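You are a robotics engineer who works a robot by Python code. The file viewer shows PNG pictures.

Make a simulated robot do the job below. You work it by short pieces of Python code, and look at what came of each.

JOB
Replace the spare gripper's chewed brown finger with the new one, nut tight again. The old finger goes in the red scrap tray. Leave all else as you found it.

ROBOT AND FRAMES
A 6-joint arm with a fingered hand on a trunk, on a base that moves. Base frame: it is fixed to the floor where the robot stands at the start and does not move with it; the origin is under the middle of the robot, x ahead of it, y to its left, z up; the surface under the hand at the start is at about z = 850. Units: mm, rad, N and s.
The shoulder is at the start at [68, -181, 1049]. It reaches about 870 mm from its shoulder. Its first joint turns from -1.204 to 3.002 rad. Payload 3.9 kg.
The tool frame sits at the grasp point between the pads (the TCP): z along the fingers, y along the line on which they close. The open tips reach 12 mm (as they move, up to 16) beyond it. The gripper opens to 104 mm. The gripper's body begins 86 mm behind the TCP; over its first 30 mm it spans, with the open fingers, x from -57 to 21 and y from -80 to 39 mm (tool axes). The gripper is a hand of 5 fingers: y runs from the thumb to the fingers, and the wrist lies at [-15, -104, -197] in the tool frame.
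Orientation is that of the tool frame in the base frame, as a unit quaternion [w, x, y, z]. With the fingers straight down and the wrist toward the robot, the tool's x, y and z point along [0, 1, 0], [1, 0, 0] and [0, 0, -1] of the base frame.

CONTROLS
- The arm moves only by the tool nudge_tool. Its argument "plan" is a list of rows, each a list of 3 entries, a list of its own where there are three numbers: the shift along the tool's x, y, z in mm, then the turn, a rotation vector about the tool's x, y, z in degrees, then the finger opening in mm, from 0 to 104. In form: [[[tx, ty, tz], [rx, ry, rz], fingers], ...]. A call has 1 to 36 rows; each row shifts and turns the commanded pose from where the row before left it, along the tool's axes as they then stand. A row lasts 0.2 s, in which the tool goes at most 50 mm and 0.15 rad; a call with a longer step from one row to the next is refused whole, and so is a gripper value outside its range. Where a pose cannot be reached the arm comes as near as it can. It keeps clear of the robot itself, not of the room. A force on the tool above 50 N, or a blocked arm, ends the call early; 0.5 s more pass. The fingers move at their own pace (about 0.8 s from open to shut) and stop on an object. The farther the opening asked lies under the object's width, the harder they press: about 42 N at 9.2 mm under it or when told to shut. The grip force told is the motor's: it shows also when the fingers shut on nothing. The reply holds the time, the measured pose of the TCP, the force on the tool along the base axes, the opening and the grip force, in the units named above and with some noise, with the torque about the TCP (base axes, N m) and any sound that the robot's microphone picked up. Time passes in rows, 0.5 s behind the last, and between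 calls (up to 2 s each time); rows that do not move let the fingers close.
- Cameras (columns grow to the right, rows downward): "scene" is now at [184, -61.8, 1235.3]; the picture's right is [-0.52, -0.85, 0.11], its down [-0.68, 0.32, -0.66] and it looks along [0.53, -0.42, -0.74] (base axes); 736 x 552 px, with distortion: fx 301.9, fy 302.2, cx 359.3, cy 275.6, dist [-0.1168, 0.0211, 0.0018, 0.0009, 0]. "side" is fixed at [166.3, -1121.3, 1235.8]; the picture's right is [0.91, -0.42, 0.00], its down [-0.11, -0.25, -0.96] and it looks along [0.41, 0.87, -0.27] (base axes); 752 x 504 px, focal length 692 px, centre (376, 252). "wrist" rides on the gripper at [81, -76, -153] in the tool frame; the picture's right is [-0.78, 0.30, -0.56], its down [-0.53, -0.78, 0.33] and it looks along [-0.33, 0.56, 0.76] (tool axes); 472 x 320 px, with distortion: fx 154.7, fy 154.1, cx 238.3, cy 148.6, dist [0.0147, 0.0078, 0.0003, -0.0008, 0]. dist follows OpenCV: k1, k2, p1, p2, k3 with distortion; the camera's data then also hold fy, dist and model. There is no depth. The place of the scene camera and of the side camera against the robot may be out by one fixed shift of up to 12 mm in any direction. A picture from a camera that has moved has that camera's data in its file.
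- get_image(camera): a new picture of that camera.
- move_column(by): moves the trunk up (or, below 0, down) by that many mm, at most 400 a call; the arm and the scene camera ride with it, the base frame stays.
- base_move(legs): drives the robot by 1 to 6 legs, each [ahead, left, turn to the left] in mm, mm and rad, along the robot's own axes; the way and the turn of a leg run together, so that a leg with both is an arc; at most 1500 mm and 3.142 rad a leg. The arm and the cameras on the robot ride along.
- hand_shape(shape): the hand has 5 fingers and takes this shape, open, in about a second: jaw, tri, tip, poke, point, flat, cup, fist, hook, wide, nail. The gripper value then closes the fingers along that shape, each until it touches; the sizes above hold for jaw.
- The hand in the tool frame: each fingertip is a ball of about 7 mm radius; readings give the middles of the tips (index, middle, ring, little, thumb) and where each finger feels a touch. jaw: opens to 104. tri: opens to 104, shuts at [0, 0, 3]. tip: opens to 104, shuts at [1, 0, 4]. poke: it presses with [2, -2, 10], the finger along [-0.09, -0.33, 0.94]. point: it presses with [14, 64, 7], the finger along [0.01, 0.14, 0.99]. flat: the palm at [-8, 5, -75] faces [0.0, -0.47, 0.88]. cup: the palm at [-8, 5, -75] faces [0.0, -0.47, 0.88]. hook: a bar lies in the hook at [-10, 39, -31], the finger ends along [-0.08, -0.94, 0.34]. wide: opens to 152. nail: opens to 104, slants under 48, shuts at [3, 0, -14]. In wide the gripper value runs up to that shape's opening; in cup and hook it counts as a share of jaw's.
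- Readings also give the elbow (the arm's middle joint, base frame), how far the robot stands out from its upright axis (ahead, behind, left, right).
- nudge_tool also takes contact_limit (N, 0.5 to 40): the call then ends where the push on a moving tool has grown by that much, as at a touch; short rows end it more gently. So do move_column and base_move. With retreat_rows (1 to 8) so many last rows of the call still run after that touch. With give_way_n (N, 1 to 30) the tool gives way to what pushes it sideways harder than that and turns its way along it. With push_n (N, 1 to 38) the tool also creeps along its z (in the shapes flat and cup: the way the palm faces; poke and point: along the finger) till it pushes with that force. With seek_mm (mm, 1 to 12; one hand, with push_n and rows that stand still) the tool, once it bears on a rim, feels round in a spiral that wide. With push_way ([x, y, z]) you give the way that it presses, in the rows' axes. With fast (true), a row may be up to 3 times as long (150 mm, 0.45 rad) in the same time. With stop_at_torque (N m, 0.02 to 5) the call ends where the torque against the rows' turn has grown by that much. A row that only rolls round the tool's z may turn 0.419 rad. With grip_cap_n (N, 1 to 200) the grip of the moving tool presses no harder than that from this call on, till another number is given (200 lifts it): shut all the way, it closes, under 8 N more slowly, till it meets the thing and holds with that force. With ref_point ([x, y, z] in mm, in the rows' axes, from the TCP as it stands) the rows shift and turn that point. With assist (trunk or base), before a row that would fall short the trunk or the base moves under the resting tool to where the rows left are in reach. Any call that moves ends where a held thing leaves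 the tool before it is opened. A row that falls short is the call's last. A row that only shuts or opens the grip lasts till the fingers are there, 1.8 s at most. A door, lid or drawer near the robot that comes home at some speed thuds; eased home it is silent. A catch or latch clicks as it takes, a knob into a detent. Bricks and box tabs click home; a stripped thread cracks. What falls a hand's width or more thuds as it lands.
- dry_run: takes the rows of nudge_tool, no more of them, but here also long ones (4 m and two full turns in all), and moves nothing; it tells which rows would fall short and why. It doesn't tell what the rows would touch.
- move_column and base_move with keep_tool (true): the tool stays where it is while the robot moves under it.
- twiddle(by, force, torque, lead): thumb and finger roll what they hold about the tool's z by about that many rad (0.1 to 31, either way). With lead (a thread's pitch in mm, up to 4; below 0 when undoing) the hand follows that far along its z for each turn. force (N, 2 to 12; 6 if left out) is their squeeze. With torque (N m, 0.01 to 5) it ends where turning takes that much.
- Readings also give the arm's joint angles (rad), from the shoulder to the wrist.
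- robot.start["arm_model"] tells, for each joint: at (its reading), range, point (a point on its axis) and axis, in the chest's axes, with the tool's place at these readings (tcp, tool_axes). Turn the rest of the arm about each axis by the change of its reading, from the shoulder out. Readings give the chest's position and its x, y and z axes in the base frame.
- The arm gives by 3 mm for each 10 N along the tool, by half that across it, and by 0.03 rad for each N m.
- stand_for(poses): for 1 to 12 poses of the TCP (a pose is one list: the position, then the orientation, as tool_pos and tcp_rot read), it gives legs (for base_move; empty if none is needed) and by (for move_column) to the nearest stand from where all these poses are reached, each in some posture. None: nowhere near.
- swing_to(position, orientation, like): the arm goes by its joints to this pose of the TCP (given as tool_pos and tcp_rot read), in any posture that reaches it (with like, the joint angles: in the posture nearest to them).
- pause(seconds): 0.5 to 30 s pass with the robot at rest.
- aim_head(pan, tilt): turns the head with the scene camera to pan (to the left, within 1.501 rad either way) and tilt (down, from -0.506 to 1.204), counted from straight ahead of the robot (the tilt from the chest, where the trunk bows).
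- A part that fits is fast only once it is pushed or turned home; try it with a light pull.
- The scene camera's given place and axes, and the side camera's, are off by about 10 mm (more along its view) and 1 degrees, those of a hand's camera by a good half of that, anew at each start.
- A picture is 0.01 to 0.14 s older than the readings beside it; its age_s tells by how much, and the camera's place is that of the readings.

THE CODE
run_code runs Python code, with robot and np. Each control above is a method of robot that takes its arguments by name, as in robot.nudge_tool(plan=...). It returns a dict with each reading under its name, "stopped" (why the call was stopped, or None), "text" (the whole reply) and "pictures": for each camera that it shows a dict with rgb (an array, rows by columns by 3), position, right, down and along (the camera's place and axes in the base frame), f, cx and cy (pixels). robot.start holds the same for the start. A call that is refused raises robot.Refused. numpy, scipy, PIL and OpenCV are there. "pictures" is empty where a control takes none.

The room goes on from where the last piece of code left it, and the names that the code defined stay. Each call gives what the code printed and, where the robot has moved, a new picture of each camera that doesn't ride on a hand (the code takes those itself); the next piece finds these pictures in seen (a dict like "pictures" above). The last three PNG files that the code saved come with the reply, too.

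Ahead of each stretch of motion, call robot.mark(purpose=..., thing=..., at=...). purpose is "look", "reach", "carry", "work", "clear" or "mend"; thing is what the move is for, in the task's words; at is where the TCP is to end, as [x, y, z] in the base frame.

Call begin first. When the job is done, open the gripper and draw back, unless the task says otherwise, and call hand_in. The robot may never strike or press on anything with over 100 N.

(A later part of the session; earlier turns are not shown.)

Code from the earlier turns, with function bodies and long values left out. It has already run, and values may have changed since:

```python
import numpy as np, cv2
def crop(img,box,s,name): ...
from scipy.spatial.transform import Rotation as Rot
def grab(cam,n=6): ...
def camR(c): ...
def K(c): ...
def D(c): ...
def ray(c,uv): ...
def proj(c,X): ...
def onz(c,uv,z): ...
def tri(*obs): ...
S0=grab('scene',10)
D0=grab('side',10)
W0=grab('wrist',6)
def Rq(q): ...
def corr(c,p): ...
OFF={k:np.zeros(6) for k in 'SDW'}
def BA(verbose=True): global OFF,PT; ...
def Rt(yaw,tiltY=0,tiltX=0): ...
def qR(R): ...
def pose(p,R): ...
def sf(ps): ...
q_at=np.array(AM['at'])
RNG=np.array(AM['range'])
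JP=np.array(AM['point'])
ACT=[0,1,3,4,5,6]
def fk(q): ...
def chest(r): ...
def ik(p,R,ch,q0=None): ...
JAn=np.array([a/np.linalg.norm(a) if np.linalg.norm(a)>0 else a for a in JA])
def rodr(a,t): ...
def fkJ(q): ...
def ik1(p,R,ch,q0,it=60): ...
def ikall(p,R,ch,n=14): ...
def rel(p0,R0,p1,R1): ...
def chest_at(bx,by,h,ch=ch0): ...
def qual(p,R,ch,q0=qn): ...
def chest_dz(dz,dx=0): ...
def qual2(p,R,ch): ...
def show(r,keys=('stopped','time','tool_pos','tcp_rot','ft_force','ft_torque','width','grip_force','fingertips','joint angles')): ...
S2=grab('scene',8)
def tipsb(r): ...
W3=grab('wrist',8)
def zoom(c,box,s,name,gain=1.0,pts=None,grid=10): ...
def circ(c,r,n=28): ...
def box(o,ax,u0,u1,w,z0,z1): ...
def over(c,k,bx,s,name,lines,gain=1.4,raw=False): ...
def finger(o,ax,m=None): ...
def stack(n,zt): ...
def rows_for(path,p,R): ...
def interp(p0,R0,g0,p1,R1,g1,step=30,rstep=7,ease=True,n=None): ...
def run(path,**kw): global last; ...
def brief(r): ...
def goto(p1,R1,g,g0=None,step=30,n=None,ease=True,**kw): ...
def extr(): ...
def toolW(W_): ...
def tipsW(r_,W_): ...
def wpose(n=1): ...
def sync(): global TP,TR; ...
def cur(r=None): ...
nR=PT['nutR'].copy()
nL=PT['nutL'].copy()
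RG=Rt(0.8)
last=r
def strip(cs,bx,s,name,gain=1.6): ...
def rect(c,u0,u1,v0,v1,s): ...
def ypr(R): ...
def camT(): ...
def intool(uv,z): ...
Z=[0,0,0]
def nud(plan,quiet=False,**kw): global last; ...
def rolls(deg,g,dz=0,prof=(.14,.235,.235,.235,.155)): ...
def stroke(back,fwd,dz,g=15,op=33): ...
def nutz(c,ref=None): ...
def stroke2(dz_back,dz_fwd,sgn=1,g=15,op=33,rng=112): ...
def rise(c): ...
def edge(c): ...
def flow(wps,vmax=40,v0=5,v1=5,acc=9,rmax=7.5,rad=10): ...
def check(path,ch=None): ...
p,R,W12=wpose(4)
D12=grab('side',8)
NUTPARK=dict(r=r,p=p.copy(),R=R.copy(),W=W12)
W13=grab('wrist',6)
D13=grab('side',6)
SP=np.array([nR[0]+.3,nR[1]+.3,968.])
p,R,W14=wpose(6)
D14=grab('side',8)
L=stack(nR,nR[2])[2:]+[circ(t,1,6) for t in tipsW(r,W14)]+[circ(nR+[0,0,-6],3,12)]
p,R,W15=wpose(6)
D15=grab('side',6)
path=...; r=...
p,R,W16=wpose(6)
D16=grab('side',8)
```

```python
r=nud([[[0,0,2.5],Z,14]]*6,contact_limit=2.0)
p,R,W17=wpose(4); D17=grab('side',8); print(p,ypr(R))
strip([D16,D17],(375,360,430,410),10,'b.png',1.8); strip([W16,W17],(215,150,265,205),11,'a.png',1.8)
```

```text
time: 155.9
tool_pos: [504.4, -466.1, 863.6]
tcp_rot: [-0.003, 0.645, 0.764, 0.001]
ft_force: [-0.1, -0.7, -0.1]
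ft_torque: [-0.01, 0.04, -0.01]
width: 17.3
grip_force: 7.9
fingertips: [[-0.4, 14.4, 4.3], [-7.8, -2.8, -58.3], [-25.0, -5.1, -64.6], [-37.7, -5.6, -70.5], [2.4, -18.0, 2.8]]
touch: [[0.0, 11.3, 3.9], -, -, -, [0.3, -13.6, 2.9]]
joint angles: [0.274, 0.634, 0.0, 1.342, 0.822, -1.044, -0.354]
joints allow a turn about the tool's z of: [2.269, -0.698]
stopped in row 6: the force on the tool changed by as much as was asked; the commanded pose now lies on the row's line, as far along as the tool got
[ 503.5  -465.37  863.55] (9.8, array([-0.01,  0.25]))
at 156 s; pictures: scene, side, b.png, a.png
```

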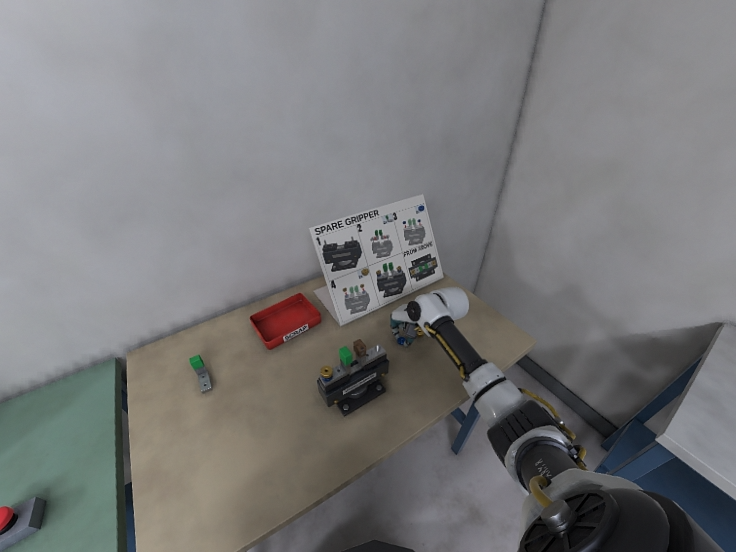

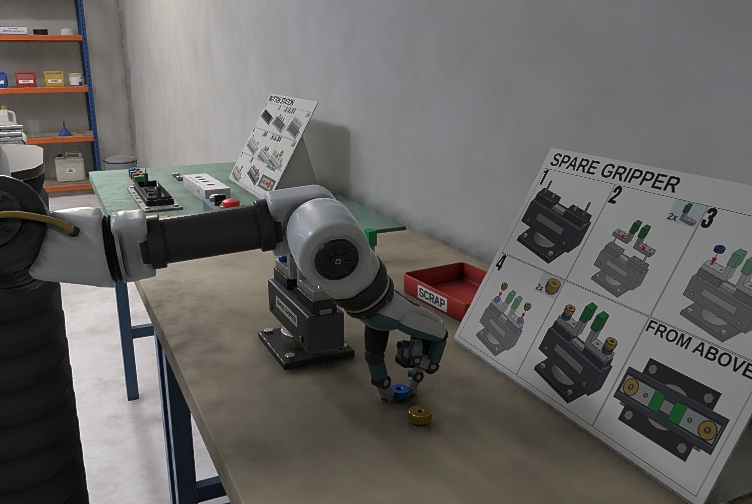

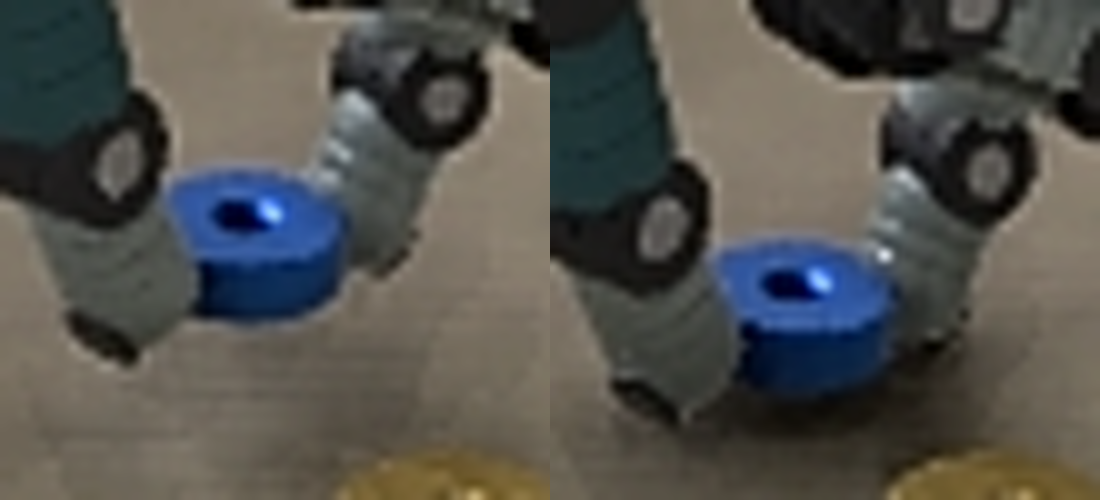

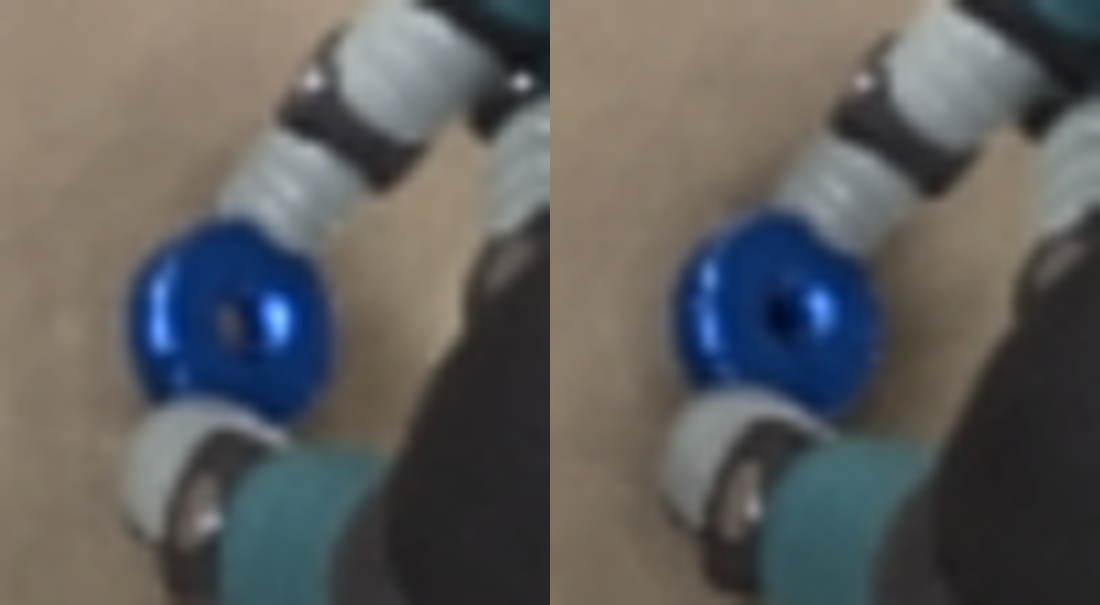

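```python
SPPARK=dict(r=r,p=p.copy(),R=R.copy(),W=W17)
robot.mark(purpose='clear',thing='blue spacer',at=[504,-465,900])
r=nud([[[0,0,-.3],Z,36]],quiet=True); W18=grab('wrist',6); D18=grab('side',6); SPPARK.update(W2=W18,D2=D18,r2=r)
ax=nL-nR;ax[2]=0;ax/=np.linalg.norm(ax)
FP=nR+ax*47.5; FP[2]=999
robot.mark(purpose='reach',thing='chewed brown finger',at=FP.tolist())
p,R=cur()
path=flow([(p,R,36),(p+[0,0,45],R,40),([470,-410,1020],Rt(4),44),(FP+[0,0,48],RG,44),(FP,RG,44)],v0=6,v1=3,acc=8,rad=9)
print(check(path))
r=run(path); p,R,W19=wpose(6); D19=grab('side',8); print(p,ypr(R),tipsW(r,W19)[[0,4]])
O=nR.copy();O[2]=948
L=finger(O,ax)+[circ(t,1,6) for t in tipsW(r,W19)]+[circ(nR+[0,0,-6],3,12)]
over(D19,'D',(270,215,350,310),10,'a.png',L,1.7);over(W19,'W',(205,145,285,215),12,'b.png',L,1.6); zoom(D19,(375,370,445,435),10,'c.png',1.5)
```

```text
157.3 None [504.9, -465.7, 863.3] 9.7 F [-0.1, 0.3, 0.0] None T [-0.01, -0.01, 0.0] w 35.0 0.2 []
(13, array([ 0.02, 51.8 ,  0.29]))
time: 160.3
tool_pos: [448.8, -296.6, 997.7]
tcp_rot: [0.001, 0.7, 0.714, 0.0]
ft_force: [-0.8, 0.3, 0.3]
ft_torque: [-0.01, 0.05, 0.01]
width: 43.9
grip_force: 0.1
fingertips: [[0.9, 27.5, 3.9], [-8.8, -4.4, -48.0], [-25.0, -6.6, -56.3], [-36.8, -8.0, -62.0], [-0.1, -29.3, 3.8]]
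joint angles: [0.148, 0.363, 0.0, 2.143, 0.325, -1.609, 0.176]
joints allow a turn about the tool's z of: [1.571, -1.571]
[ 449.94 -295.82  997.46] (1.1, array([ 0.  , -0.15])) [[ 477.42 -294.42  993.55]
 [ 420.64 -296.46  993.66]]
at 160 s; pictures: scene, side, a.png, b.png, c.png
```

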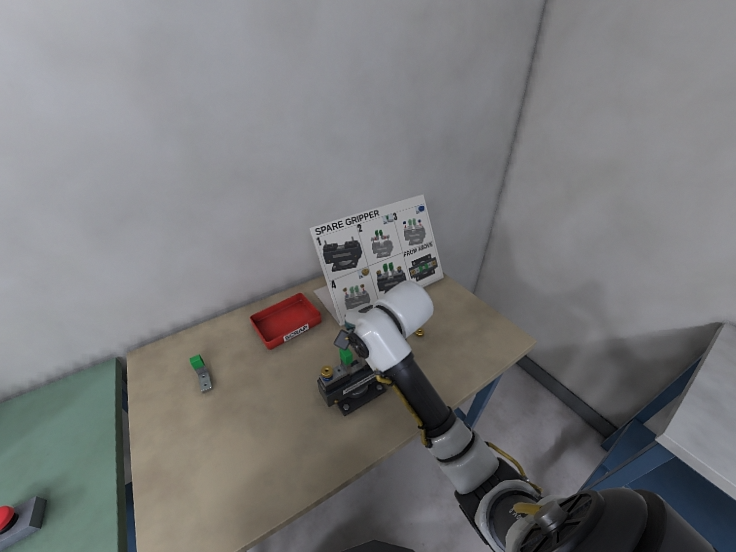

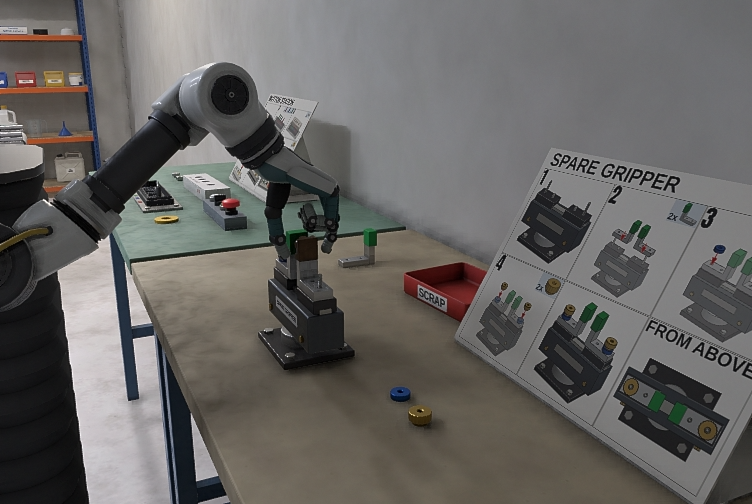

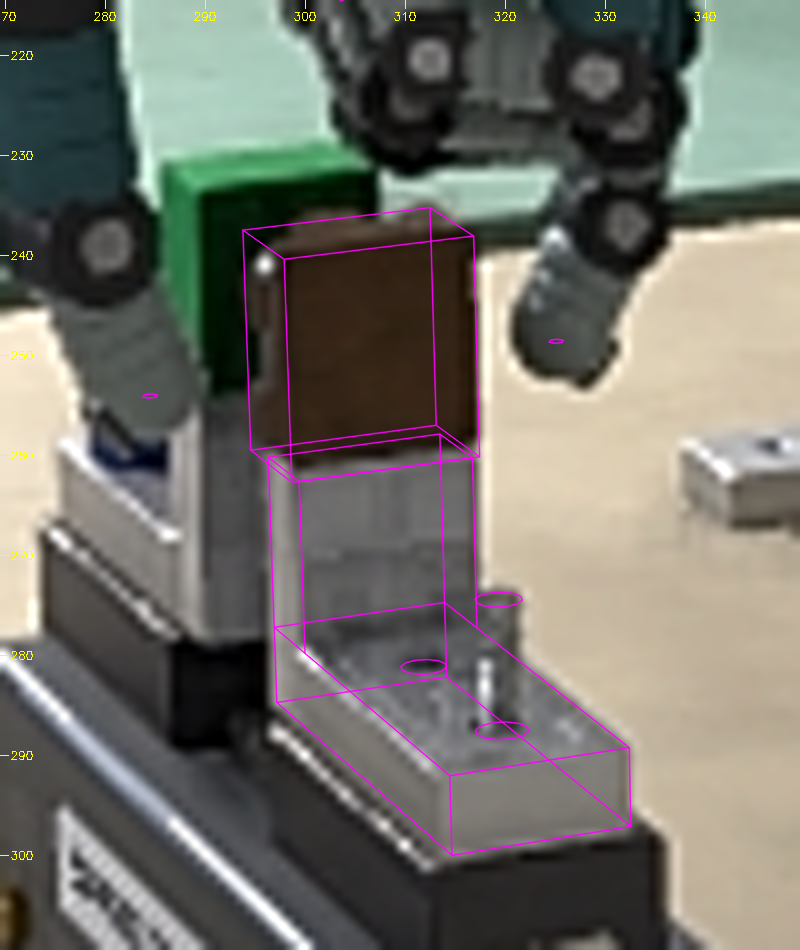

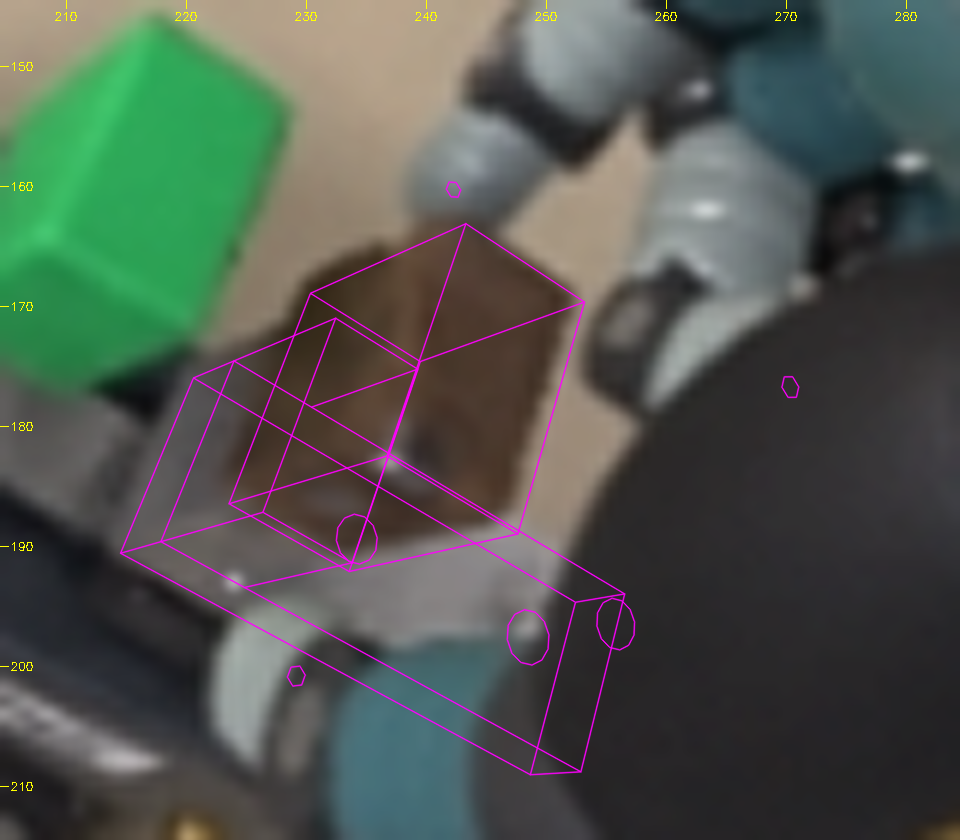

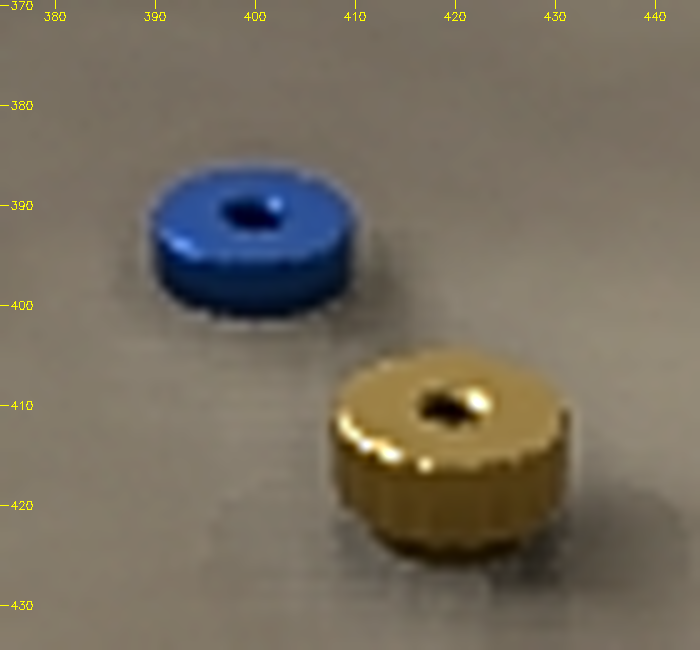

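```python
r=nud([[[0,1.5,0],Z,32],[Z,Z,10],[Z,Z,10]],grip_cap_n=20); p,R,W20=wpose(6); D20=grab('side',8); print(p,ypr(R))
FREF=dict(r=r,p=p.copy(),R=R.copy(),W=W20,D=D20)
robot.mark(purpose='carry',thing='chewed brown finger',at=[730,-200,915])
r=nud([[[0,0,-5],Z,10]]*8,contact_limit=8); p,R,W21=wpose(6); D21=grab('side',8); print(p,ypr(R))
strip([D20,D21],(270,185,350,310),7,'a.png',1.7); strip([W20,W21],(205,150,270,215),9,'b.png',1.8)
```

```text
time: 161.8
tool_pos: [450.2, -296.4, 997.3]
tcp_rot: [0.001, 0.701, 0.713, 0.0]
ft_force: [-0.2, 0.1, -0.2]
mean force: [-0.1, -0.35, -0.29]
ft_torque: [0.01, 0.01, -0.02]
width: 24.0
grip_force: 19.6
fingertips: [[0.9, 18.5, 2.7], [-8.4, -4.1, -55.2], [-25.6, -7.3, -61.5], [-35.6, -7.1, -67.7], [0.5, -17.5, 2.8]]
touch: [[0.9, 13.8, 4.0], -, -, -, [0.0, -12.8, 3.4]]
joint angles: [0.15, 0.361, 0.0, 2.142, 0.323, -1.607, 0.175]
joints allow a turn about the tool's z of: [1.571, -1.571]
[ 450.55 -296.18  997.05] (1.0, array([ 0.05, -0.16]))
time: 164.6
tool_pos: [452.1, -295.3, 1036.1]
tcp_rot: [0.001, 0.701, 0.714, 0.0]
ft_force: [-0.4, 0.1, -0.7]
ft_torque: [0.07, -0.02, -0.01]
width: 23.9
grip_force: 19.9
fingertips: [[0.9, 18.5, 2.7], [-8.5, -2.4, -58.1], [-24.6, -3.2, -65.4], [-36.8, -5.4, -71.4], [0.6, -18.3, 3.0]]
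touch: [[1.7, 13.8, 3.6], -, -, -, [1.8, -13.1, 2.8]]
joint angles: [0.23, 0.386, 0.0, 2.189, 0.363, -1.726, 0.206]
joints allow a turn about the tool's z of: [1.396, -1.396]
[ 451.53 -295.83 1037.57] (1.1, array([ 0.09, -0.21]))
at 165 s; pictures: scene, side, a.png, b.png
```

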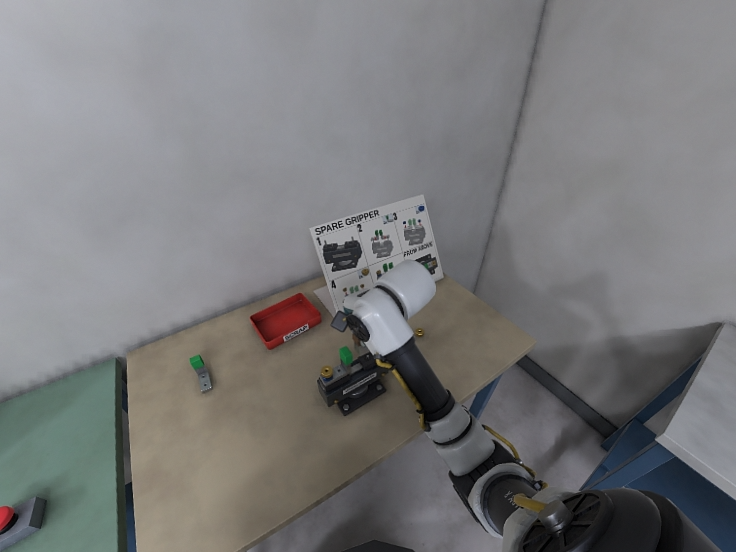

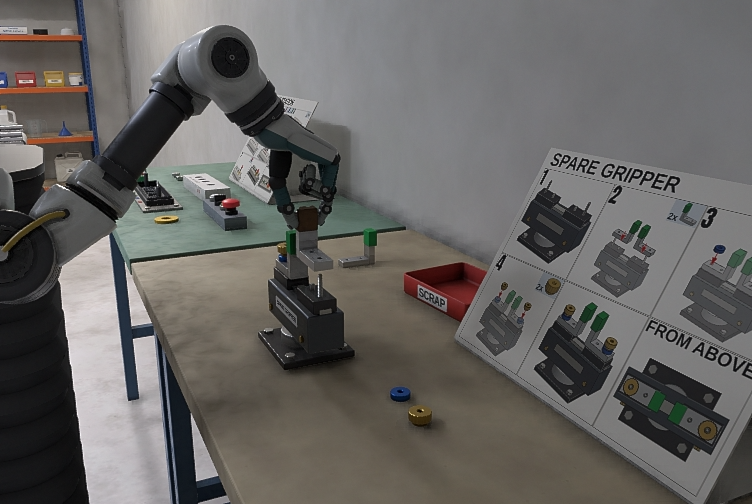

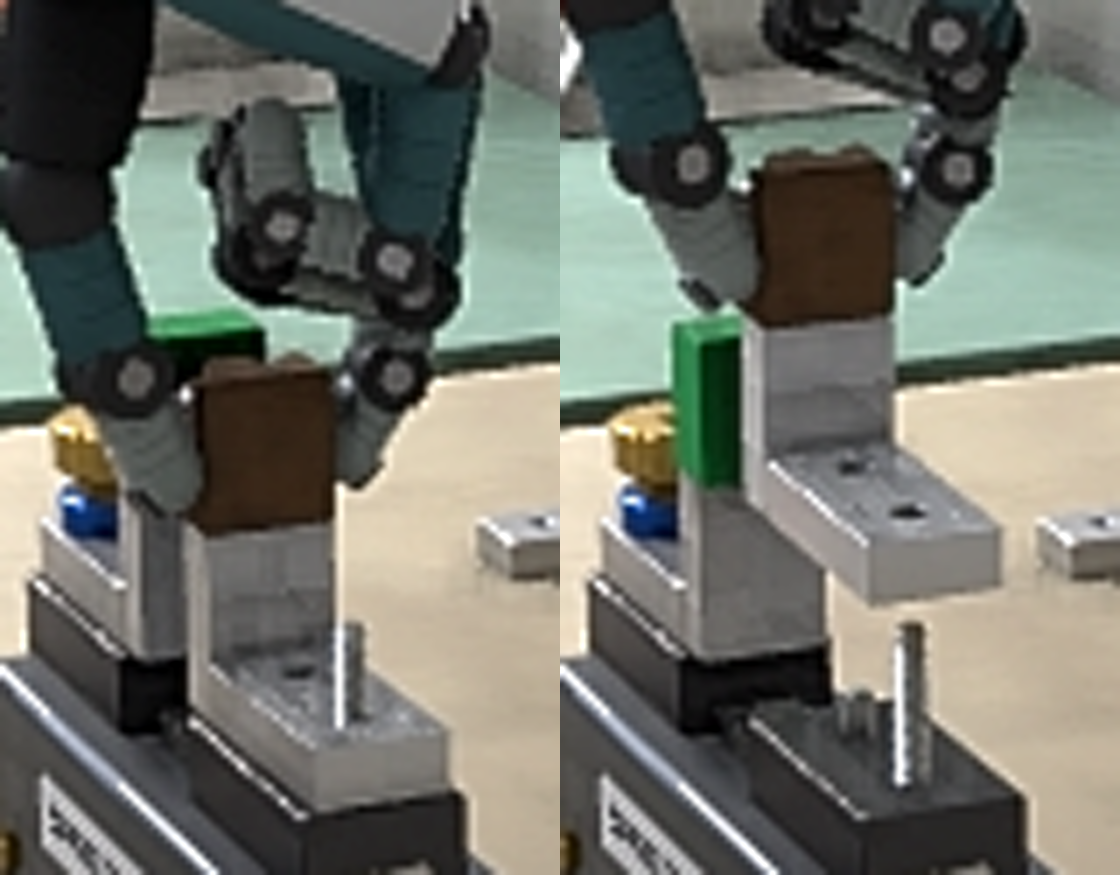

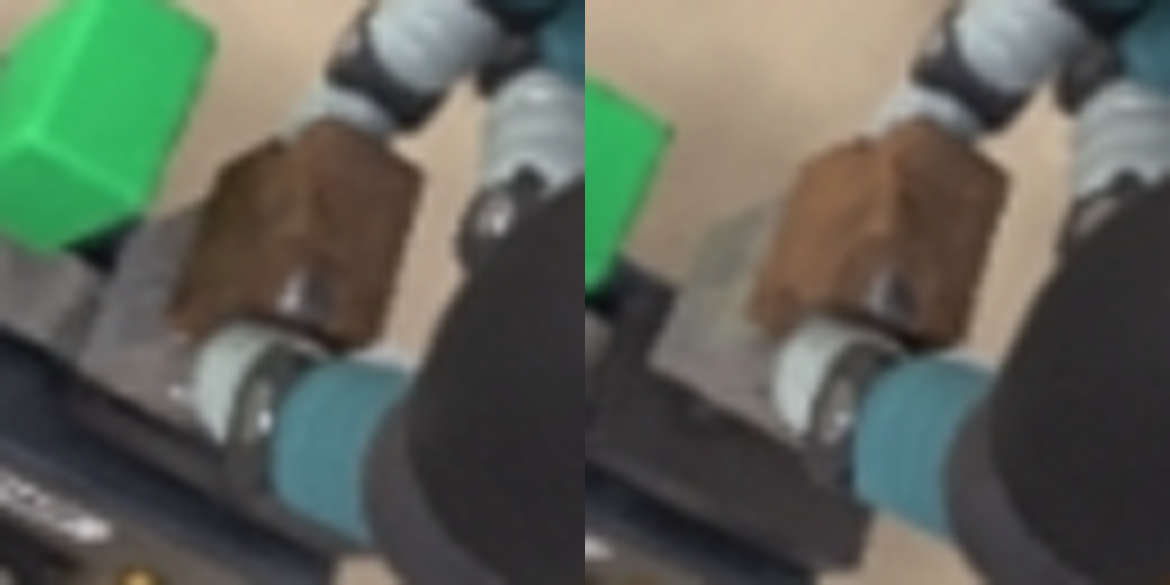

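```python
FREF.update(W2=W21,D2=D21,p2=p.copy(),R2=R.copy(),r2=r)
chA=chest(last); print(last['robot x, y, heading'],chA[0])
cS=corr(S0,OFF['S']);cW3=corr(W3,OFF['W']);cW0=corr(W0,OFF['W']);cS2=corr(S2,OFF['S'])
zoom(S0,(195,145,320,230),8,'a.png',1.2); zoom(W3,(150,30,245,120),9,'b.png',1.2)
a2=PT['nh2']-PT['nh1'];a2/=np.linalg.norm(a2); NF=PT['nh1']+a2*47.5; NF[2]=902; yawN=np.degrees(np.arctan2(a2[1],a2[0]))-90; print(NF,yawN)
def links(q,ch):
    R=np.eye(3);t=np.zeros(3);pt=[]
    for i in ACT:
        pt.append(R@JP[i]+t); Ri=rodr(JAn[i],q[i]-q_at[i]); t=t+R@(JP[i]-Ri@JP[i]); R=R@Ri
    return np.array(pt)@ch[1].T+ch[0]
res=[]
for h in range(20,56,5):
  for bx in (0,30):
    for by in range(0,260,50):
        ch=chest_at(bx,by,h,chA); o=[]
        for P_,R_ in [([660,-200,990],Rt(0)),([740,-185,905],Rt(0)),(NF,Rt(yawN)),(NF+[0,0,40],Rt(yawN))]:
            q,e,s,m=qual2(P_,R_,ch); o.append((e,s,m))
        o=np.array(o)
        if o[:,0].max()<1: res.append((min(o[:,1].min()/50,o[:,2].min()/.2),h,bx,by,o[:,1].round(),o[:,2].round(2)))
for a in sorted(res,key=lambda a:-a[0])[:12]: print(a)
```

```text
[-2.7, 3.3, -0.005] [ -27.8   -3.3 1323. ]
[696.22  46.02 902.  ] -90.99952815737537
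(np.float64(0.40449182372092496), 20, 30, 200, array([47., 46., 20., 42.]), array([0.98, 0.78, 0.27, 0.31]))
(np.float64(0.2057836615606302), 20, 30, 250, array([41., 10., 34., 50.]), array([1.08, 0.39, 0.43, 0.31]))
(np.float64(4.209984465705462e-13), 25, 30, 150, array([ 0., 64., 28., 46.]), array([0.74, 1.04, 0.36, 0.24]))
at 165 s; pictures: a.png, b.png
```

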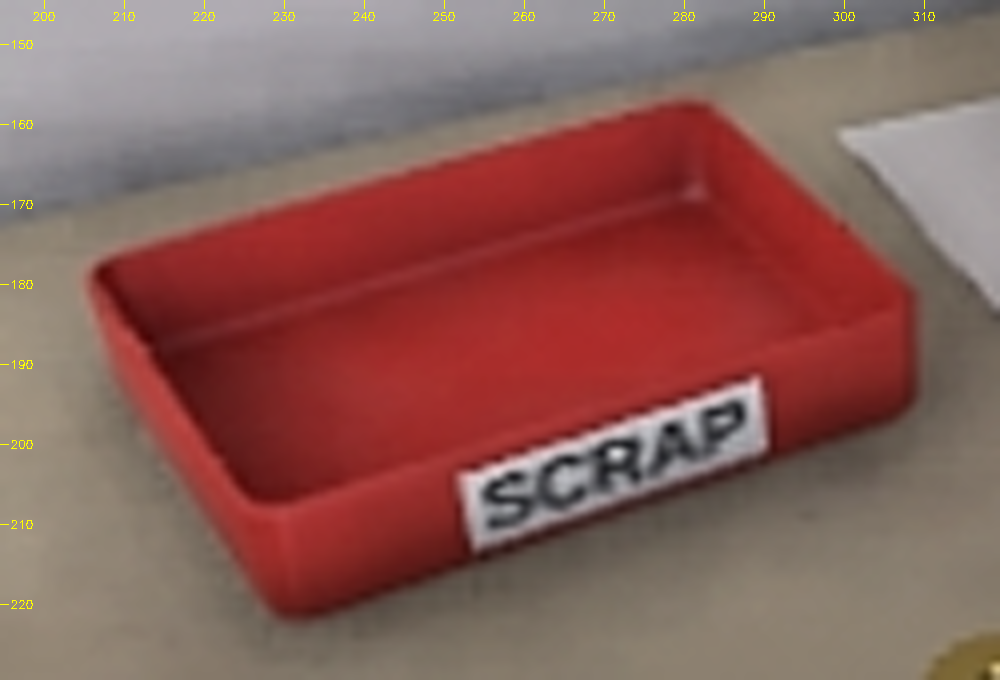

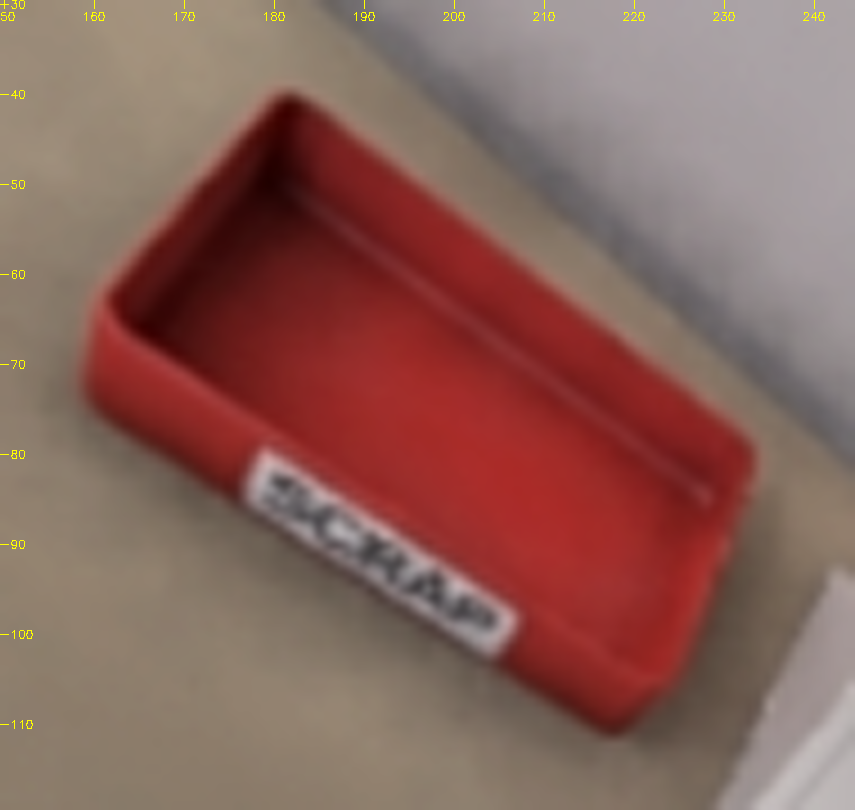

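```python
for a,b in [((206,178),(181.5,39.5)),((282,156.5),(233.5,79)),((309,181),(224.5,105)),((226,208),(161,62.5))]: print(tri((cS,a),(cW3,b)))
def ev(P_,R_,ch):
    q,e,s,m=qual2(P_,R_,ch); return (min(s/50,m/.2) if e<1 else -e/100),q
res=[]
for h in range(20,61,5):
  for bx in (0,30):
    for by in range(0,260,50):
        ch=chest_at(bx,by,h,chA); a=ev(NF,Rt(yawN),ch)[0]; b=ev(NF+[0,0,40],Rt(yawN),ch)[0]
        if min(a,b)>.7:
            t=[ev([748,-190,905],Rt(y),ch)[0] for y in (0,-30,-60)]; k=[ev([640,-200,990],Rt(y),ch)[0] for y in (-20,-40,-60)]
            print(h,bx,by,round(a,2),round(b,2),np.round(t,2),np.round(k,2))
print('A',[round(ev([640,-200,990],Rt(y),chA)[0],2) for y in (0,-20,-40,-60)],[round(ev([x,-190,905],Rt(-5),chA)[0],2) for x in (700,715,730)])
```

```text
(array([ 797.16, -121.88,  887.17]), [0.1, 0.1])
(array([ 811.55, -293.32,  891.09]), [0.7, 0.7])
(array([ 699.53, -308.9 ,  886.07]), [0.6, 0.6])
(array([ 680.02, -133.02,  886.41]), [1.1, 1.1])
25 30 200 0.87 1.14 [0.88 1.15 0.7 ] [-0.4   0.36  0.95]
25 30 250 1.02 1.17 [ 0.23  0.78 -0.02] [-0.68 -0.2   0.7 ]
30 30 150 0.95 0.83 [1.14 1.38 1.11] [-0.88 -0.3   0.62]
30 30 200 1.14 0.78 [0.9  1.16 0.91] [-1.16 -0.72 -0.12]
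30 30 250 1.22 0.82 [0.52 0.88 0.55] [-1.36 -1.07 -0.4 ]
35 0 200 0.83 1.05 [0.6  0.87 0.42] [-1.44 -0.98 -0.39]
35 0 250 0.93 1.08 [-0.16  0.45 -0.08] [-1.37 -1.18 -0.63]
40 0 150 0.91 0.72 [0.79 1.02 0.86] [-1.6  -1.2  -0.77]
40 0 250 1.07 0.75 [-0.05  0.56 -0.03] [-1.63 -1.61 -1.19]
A [np.float64(1.69), np.float64(1.32), np.float64(1.07), np.float64(0.94)] [0.92, 0.14, -0.13]
at 165 s; pictures: none, as the robot has not moved
```

```python
def gridlines(xs,ys,z):
    return [np.c_[np.full(30,x),np.linspace(ys[0],ys[-1],30),np.full(30,z)] for x in xs]+[np.c_[np.linspace(xs[0],xs[-1],30),np.full(30,y),np.full(30,z)] for y in ys]
L=gridlines([250,300,350,400],[100,150,200,250,300],0)+[circ([0,0,250],284,60)]
over(S0,'S',(60,440,400,552),3,'a.png',L,1.6); over(D0,'D',(60,230,260,504),4,'b.png',[np.array([[x,y,0],[x,y,850]]) for x,y in [(300,200),(330,200)]]+[np.array([[278,-700,852],[278,250,852]])],1.8); over(W0,'W',(0,120,130,260),7,'c.png',L,1.6)
```

```text
at 165 s; pictures: a.png, b.png, c.png
```

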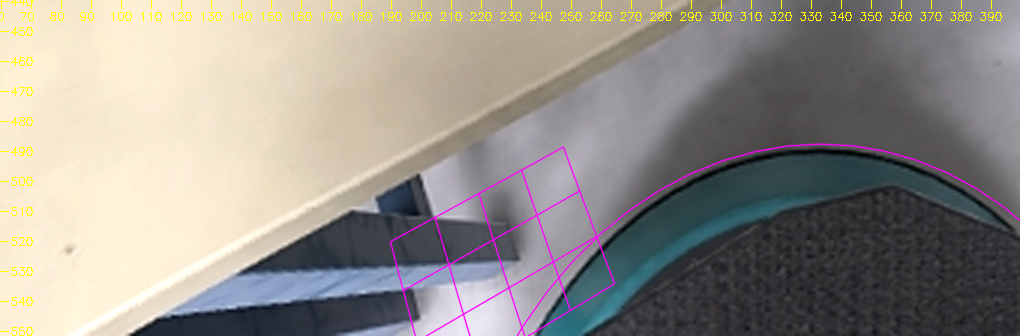

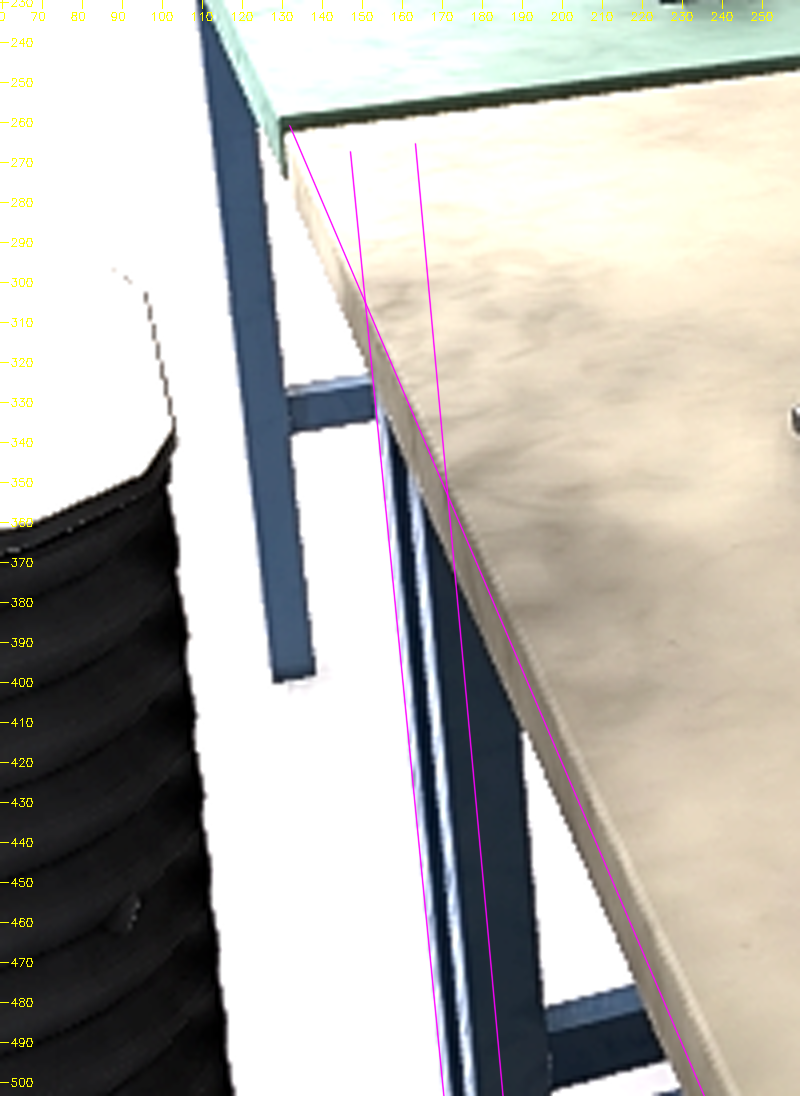

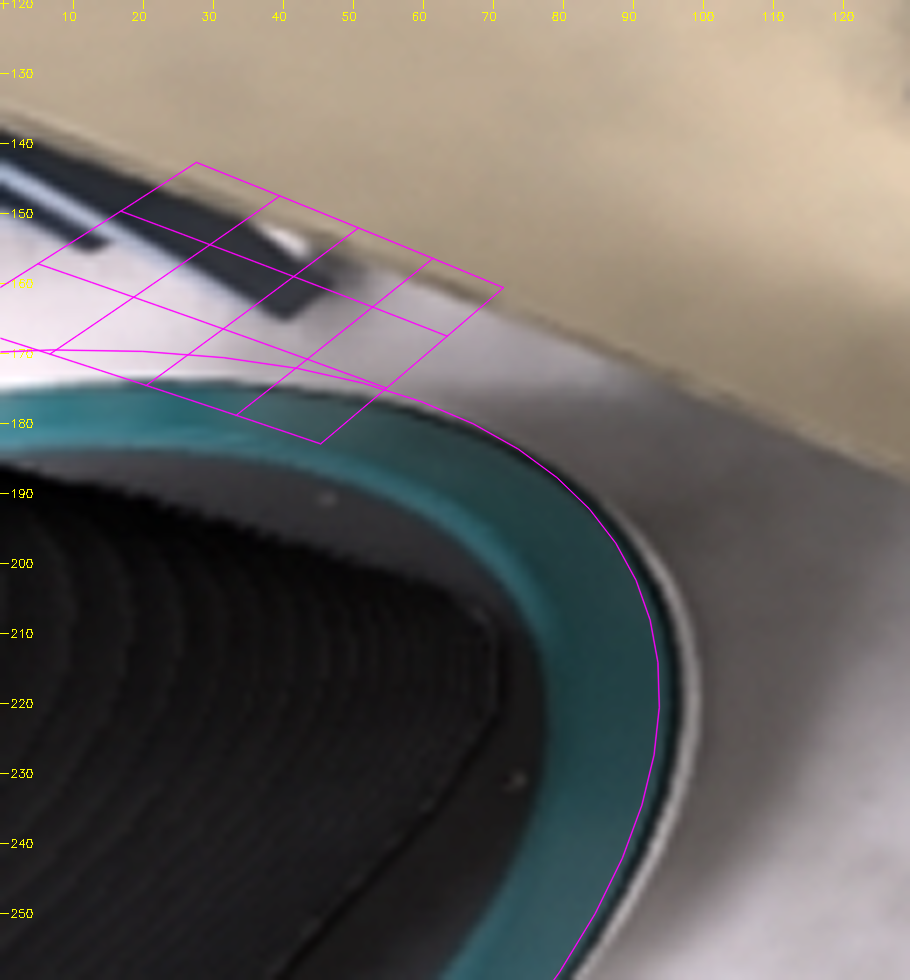

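```python
def clear_box(P,lo=(412,-362,850),hi=(490,-194,1013)):
    P=np.atleast_2d(P); return np.linalg.norm(np.maximum(0,np.maximum(np.array(lo)-P,P-np.array(hi))),axis=1).min()
def armclear(q,ch):
    L=links(q,ch); p,R=fk(q); p=ch[1]@p+ch[0];R=ch[1]@R
    s=np.linspace(0,1,12)[:,None]
    return min(clear_box(L[1]+(L[2]-L[1])*s)-70,clear_box(L[2]+(L[4]-L[2])*s)-55,clear_box(L[4]+(L[5]-L[4])*s)-55,clear_box(p+R@[81,-76,-153])-35)
def chB(bx,by,h):
    Rz=Rot.from_euler('z',h,degrees=True).as_matrix(); o=np.array([-2.7,3.3,0]); return Rz@(chA[0]-o)+o+[bx,by,0],Rz@chA[1]
def along(path,ch,q):
    w=[0,1e9,1e9,1e9]
    for k,(p,R,g) in enumerate(path):
        c=ch[k] if isinstance(ch,list) else ch
        q,e,s=ik1(p,R,c,q); w=[max(w[0],e),min(w[1],s),min(w[2],np.min(np.minimum(q-RNG[:,0],RNG[:,1]-q)[ACT])),min(w[3],armclear(q,c))]
    return np.round(w,2),q
p,R=cur()
for (bx,by,h) in [(0,200,35),(0,170,38),(0,150,40),(0,210,37)]:
  for Kp,ky in [([725,-165,975],-30),([725,-165,985],-45),([715,-160,985],-40)]:
    Kp=np.array(Kp,float)
    p1=flow([(p,R,10),([560,-280,1040],Rt(ky*.4),10),(Kp,Rt(ky),10)]); w1,q=along(p1,chA,np.array(last['joint angles']))
    w2,q=along([(Kp,Rt(ky),10)]*8,[chB(bx*s,by*s,h*s) for s in np.linspace(0,1,8)],q); c=chB(bx,by,h)
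    TPs=np.array([755,-195,905.])
    w3,q=along(flow([(Kp,Rt(ky),10),(TPs+[0,0,40],Rt(ky),10),(TPs,Rt(ky),10)]),c,q)
    w4,q=along(flow([(TPs,Rt(ky),10),(TPs+[0,0,45],Rt(ky),10),(NF+[0,0,42],Rt(yawN),10),(NF,Rt(yawN),10)]),c,q)
    print((bx,by,h),Kp,ky,w1,w2,w3,w4)
```

```text
(0, 200, 35) [ 725. -165.  975.] -30 [ 0.05  9.89  0.15 82.69] [ 0.05  9.89  0.15 83.03] [ 0.04 37.41  0.69 79.62] [ 0.04 39.72  0.21 82.59]
(0, 200, 35) [ 725. -165.  985.] -45 [11.89 16.93  0.   87.63] [243.12   1.64   0.   186.52] [239.5    5.61   0.   200.3 ] [190.9    3.96   0.   217.66]
(0, 200, 35) [ 715. -160.  985.] -40 [ 0.04 16.51  0.2  86.75] [ 0.01 16.51  0.2  88.31] [ 0.02 34.54  0.62 91.99] [ 0.04 37.45  0.21 93.83]
(0, 170, 38) [ 725. -165.  975.] -30 [ 0.05  9.89  0.15 82.69] [ 0.05  9.89  0.15 71.44] [ 0.02 35.2   0.87 66.94] [ 0.04 46.19  0.17 71.75]
(0, 170, 38) [ 725. -165.  985.] -45 [11.89 16.93  0.   87.63] [249.77   1.64   0.   188.11] [247.66   5.14   0.   236.3 ] [216.77   3.98   0.   246.19]
(0, 170, 38) [ 715. -160.  985.] -40 [ 0.04 16.51  0.2  86.75] [ 0.01 16.51  0.2  74.78] [ 0.05 35.7   0.75 76.06] [ 0.04 46.19  0.17 78.94]
(0, 150, 40) [ 725. -165.  975.] -30 [ 0.05  9.89  0.15 82.69] [ 0.05  9.89  0.15 64.66] [ 0.02 24.53  0.93 62.74] [ 0.04 44.62  0.14 68.69]
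(0, 150, 40) [ 725. -165.  985.] -45 [11.89 16.93  0.   87.63] [252.66   1.64   0.   189.08] [251.23   4.88   0.   247.94] [231.18   4.     0.   256.26]
(0, 150, 40) [ 715. -160.  985.] -40 [ 0.04 16.51  0.2  86.75] [ 0.02 16.51  0.2  66.62] [ 0.04 26.44  0.77 68.04] [ 0.04 47.26  0.14 72.  ]
(0, 210, 37) [ 725. -165.  975.] -30 [ 0.05  9.89  0.15 82.69] [ 0.05  9.89  0.15 82.24] [ 0.05 32.98  0.7  81.63] [ 0.03 37.07  0.18 84.88]
(0, 210, 37) [ 725. -165.  985.] -45 [11.89 16.93  0.   87.63] [248.64   1.64   0.   188.78] [245.73   5.58   0.   206.94] [201.01   4.08   0.   225.23]
(0, 210, 37) [ 715. -160.  985.] -40 [ 0.04 16.51  0.2  86.75] [ 0.01 16.51  0.2  86.59] [ 0.02 32.14  0.64 93.12] [ 0.05 35.66  0.18 95.1 ]
at 165 s; pictures: none, as the robot has not moved
```

```python
Kp=np.array([700,-170,985.]);ky=-32
p,R=cur()
path=flow([(p,R,10),(p+[60,5,8],Rt(-5),10),(Kp,Rt(ky),10)],v0=8,v1=6,rad=15); print(along(path,chA,np.array(last['joint angles']))[0])
r=run(path)
def arc(dx,dy,th):
    M=np.array([[np.sin(th),-(1-np.cos(th))],[1-np.cos(th),np.sin(th)]])/th; return [*map(float,np.linalg.solve(M,[dx,dy])),float(th)]
if not r['stopped']:
    leg=arc(-6,200,np.radians(35)); print(leg)
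    r=robot.base_move(legs=[leg],keep_tool=True); last=r; show(r)
p,R,W22=wpose(6); print(p,ypr(R)); zoom(W22,(0,0,472,320),2,'a.png',1.2,grid=50)
```

```text
[ 0.05 56.3   0.21 83.67]
time: 167.7
tool_pos: [698.4, -169.1, 985.1]
tcp_rot: [0.0, 0.874, 0.486, 0.0]
ft_force: [0.1, 0.3, -0.9]
ft_torque: [0.01, -0.02, 0.02]
width: 23.8
grip_force: 19.9
fingertips: [[0.9, 18.5, 2.7], [-8.5, -2.4, -58.1], [-24.6, -3.2, -65.4], [-36.8, -5.4, -71.4], [0.6, -18.3, 3.0]]
touch: [[1.0, 14.0, 3.5], -, -, -, [0.4, -13.9, 3.1]]
joint angles: [0.96, -0.192, 0.0, 0.695, -0.546, -1.175, 0.773]
joints allow a turn about the tool's z of: [0.349, -1.222]
[55.274272776561965, 195.57429715591314, 0.6108652381980153]
time: 173.3
tool_pos: [700.5, -169.1, 985.6]
tcp_rot: [-0.003, 0.874, 0.486, 0.0]
ft_force: [-0.5, -1.3, -0.9]
ft_torque: [0.01, 0.0, 0.01]
width: 23.6
grip_force: 20.7
shape: tip
fingertips: [[3.8, 18.4, 4.3], [-8.6, -3.4, -59.3], [-24.6, -3.2, -65.4], [-36.8, -5.4, -71.4], [-0.4, -16.6, 3.4]]
touch: [[4.0, 14.5, 3.6], -, -, -, [1.6, -12.1, 2.9]]
joint angles: [-0.218, 1.307, 0.0, 1.459, 0.691, -1.066, 1.307]
elbow: [300.3, -197.2, 1233.0]
trunk travel left (down, up): [-426.0, 31.0]
robot x, y, heading: [-0.9, 197.0, 0.617]
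stands out: [402.0, 308.0, 291.0, 757.0]
chest position: [-23.5, 175.4, 1322.1]
chest axes: [[0.8165, 0.5773, -0.0033], [-0.5773, 0.8165, 0.005], [0.0056, -0.0022, 1.0]]
head pan, tilt: [-0.557, 0.653]
[ 701.87 -168.91  986.38] (-31.9, array([-0.26,  0.3 ]))
at 173 s; pictures: scene, side, a.png
```

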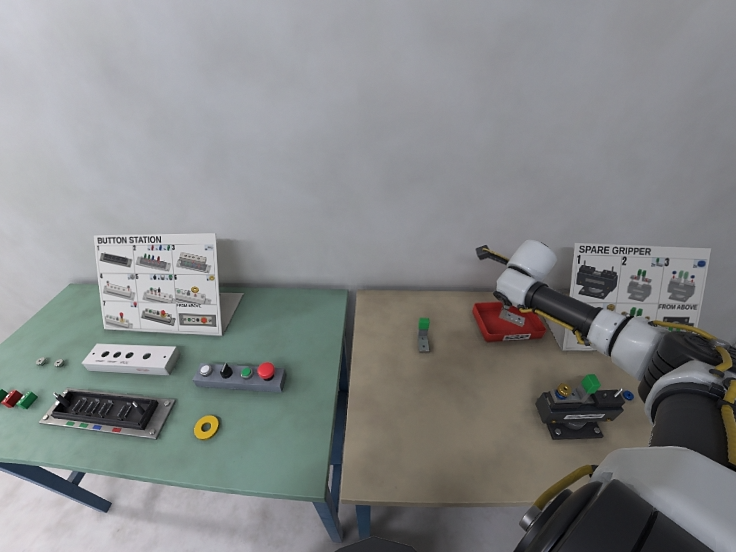

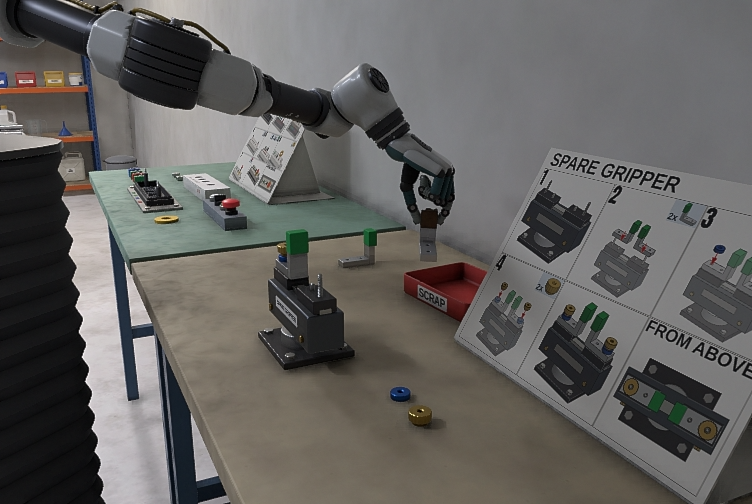

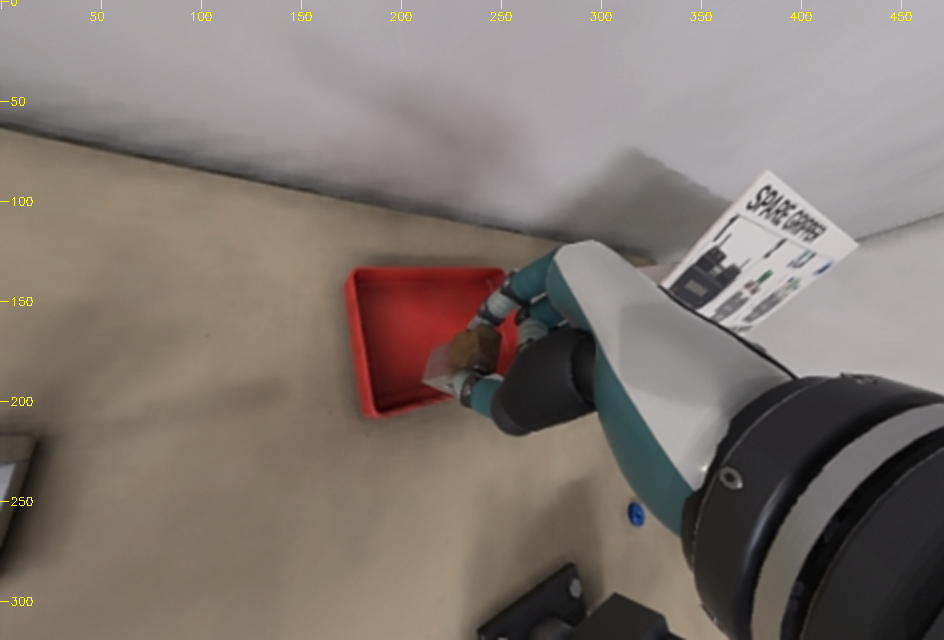

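```python
chBm=chest(last); S22=grab('scene',8); D22=grab('side',6)
tray=np.array([[797,-122,887],[811.5,-293,887],[699.5,-309,887],[680,-133,887],[797,-122,887]])
ON=PT['nh1']-[0,0,10.5]
over(W22,'W',(160,115,280,220),8,'a.png',[tray]); over(S22,'S',(400,295,560,365),7,'b.png',[tray]+finger(ON,a2)); strip([W21,W22],(205,150,270,215),9,'c.png',1.8)
TPs=np.array([755,-190,905.]); q=np.array(last['joint angles'])
pa=flow([(p,R,10),(TPs+[0,0,55],Rt(ky),10),(TPs,Rt(ky),10)]); w3,q=along(pa,chBm,q); print(w3,q)
w4,q=along(flow([(TPs,Rt(ky),10),(TPs+[0,0,45],Rt(ky),10),(NF+[0,0,42],Rt(yawN),10),(NF,Rt(yawN),10)]),chBm,q); print(w4,q)
print(robot.dry_run(plan=rows_for(pa+flow([(TPs,Rt(ky),10),(TPs+[0,0,45],Rt(ky),10),(NF+[0,0,42],Rt(yawN),10),(NF,Rt(yawN),10)]),p,R))['text'])
```

```text
[ 0.02 30.77  0.7  81.29] [ 0.47  0.85  0.    0.73  0.31 -0.91  0.75]
[ 0.04 38.85  0.22 84.  ] [ 0.84  0.34  0.    0.56 -0.38 -1.66  1.93]
every row is in reach
fingertips at the last pose, as now bent (base frame): [[700.0, 28.0, 897.0], [687.0, 50.0, 960.0], [671.0, 52.0, 966.0], [659.0, 53.0, 972.0], [696.0, 64.0, 898.0]]
at 173 s; pictures: scene, side, a.png, b.png, c.png
```

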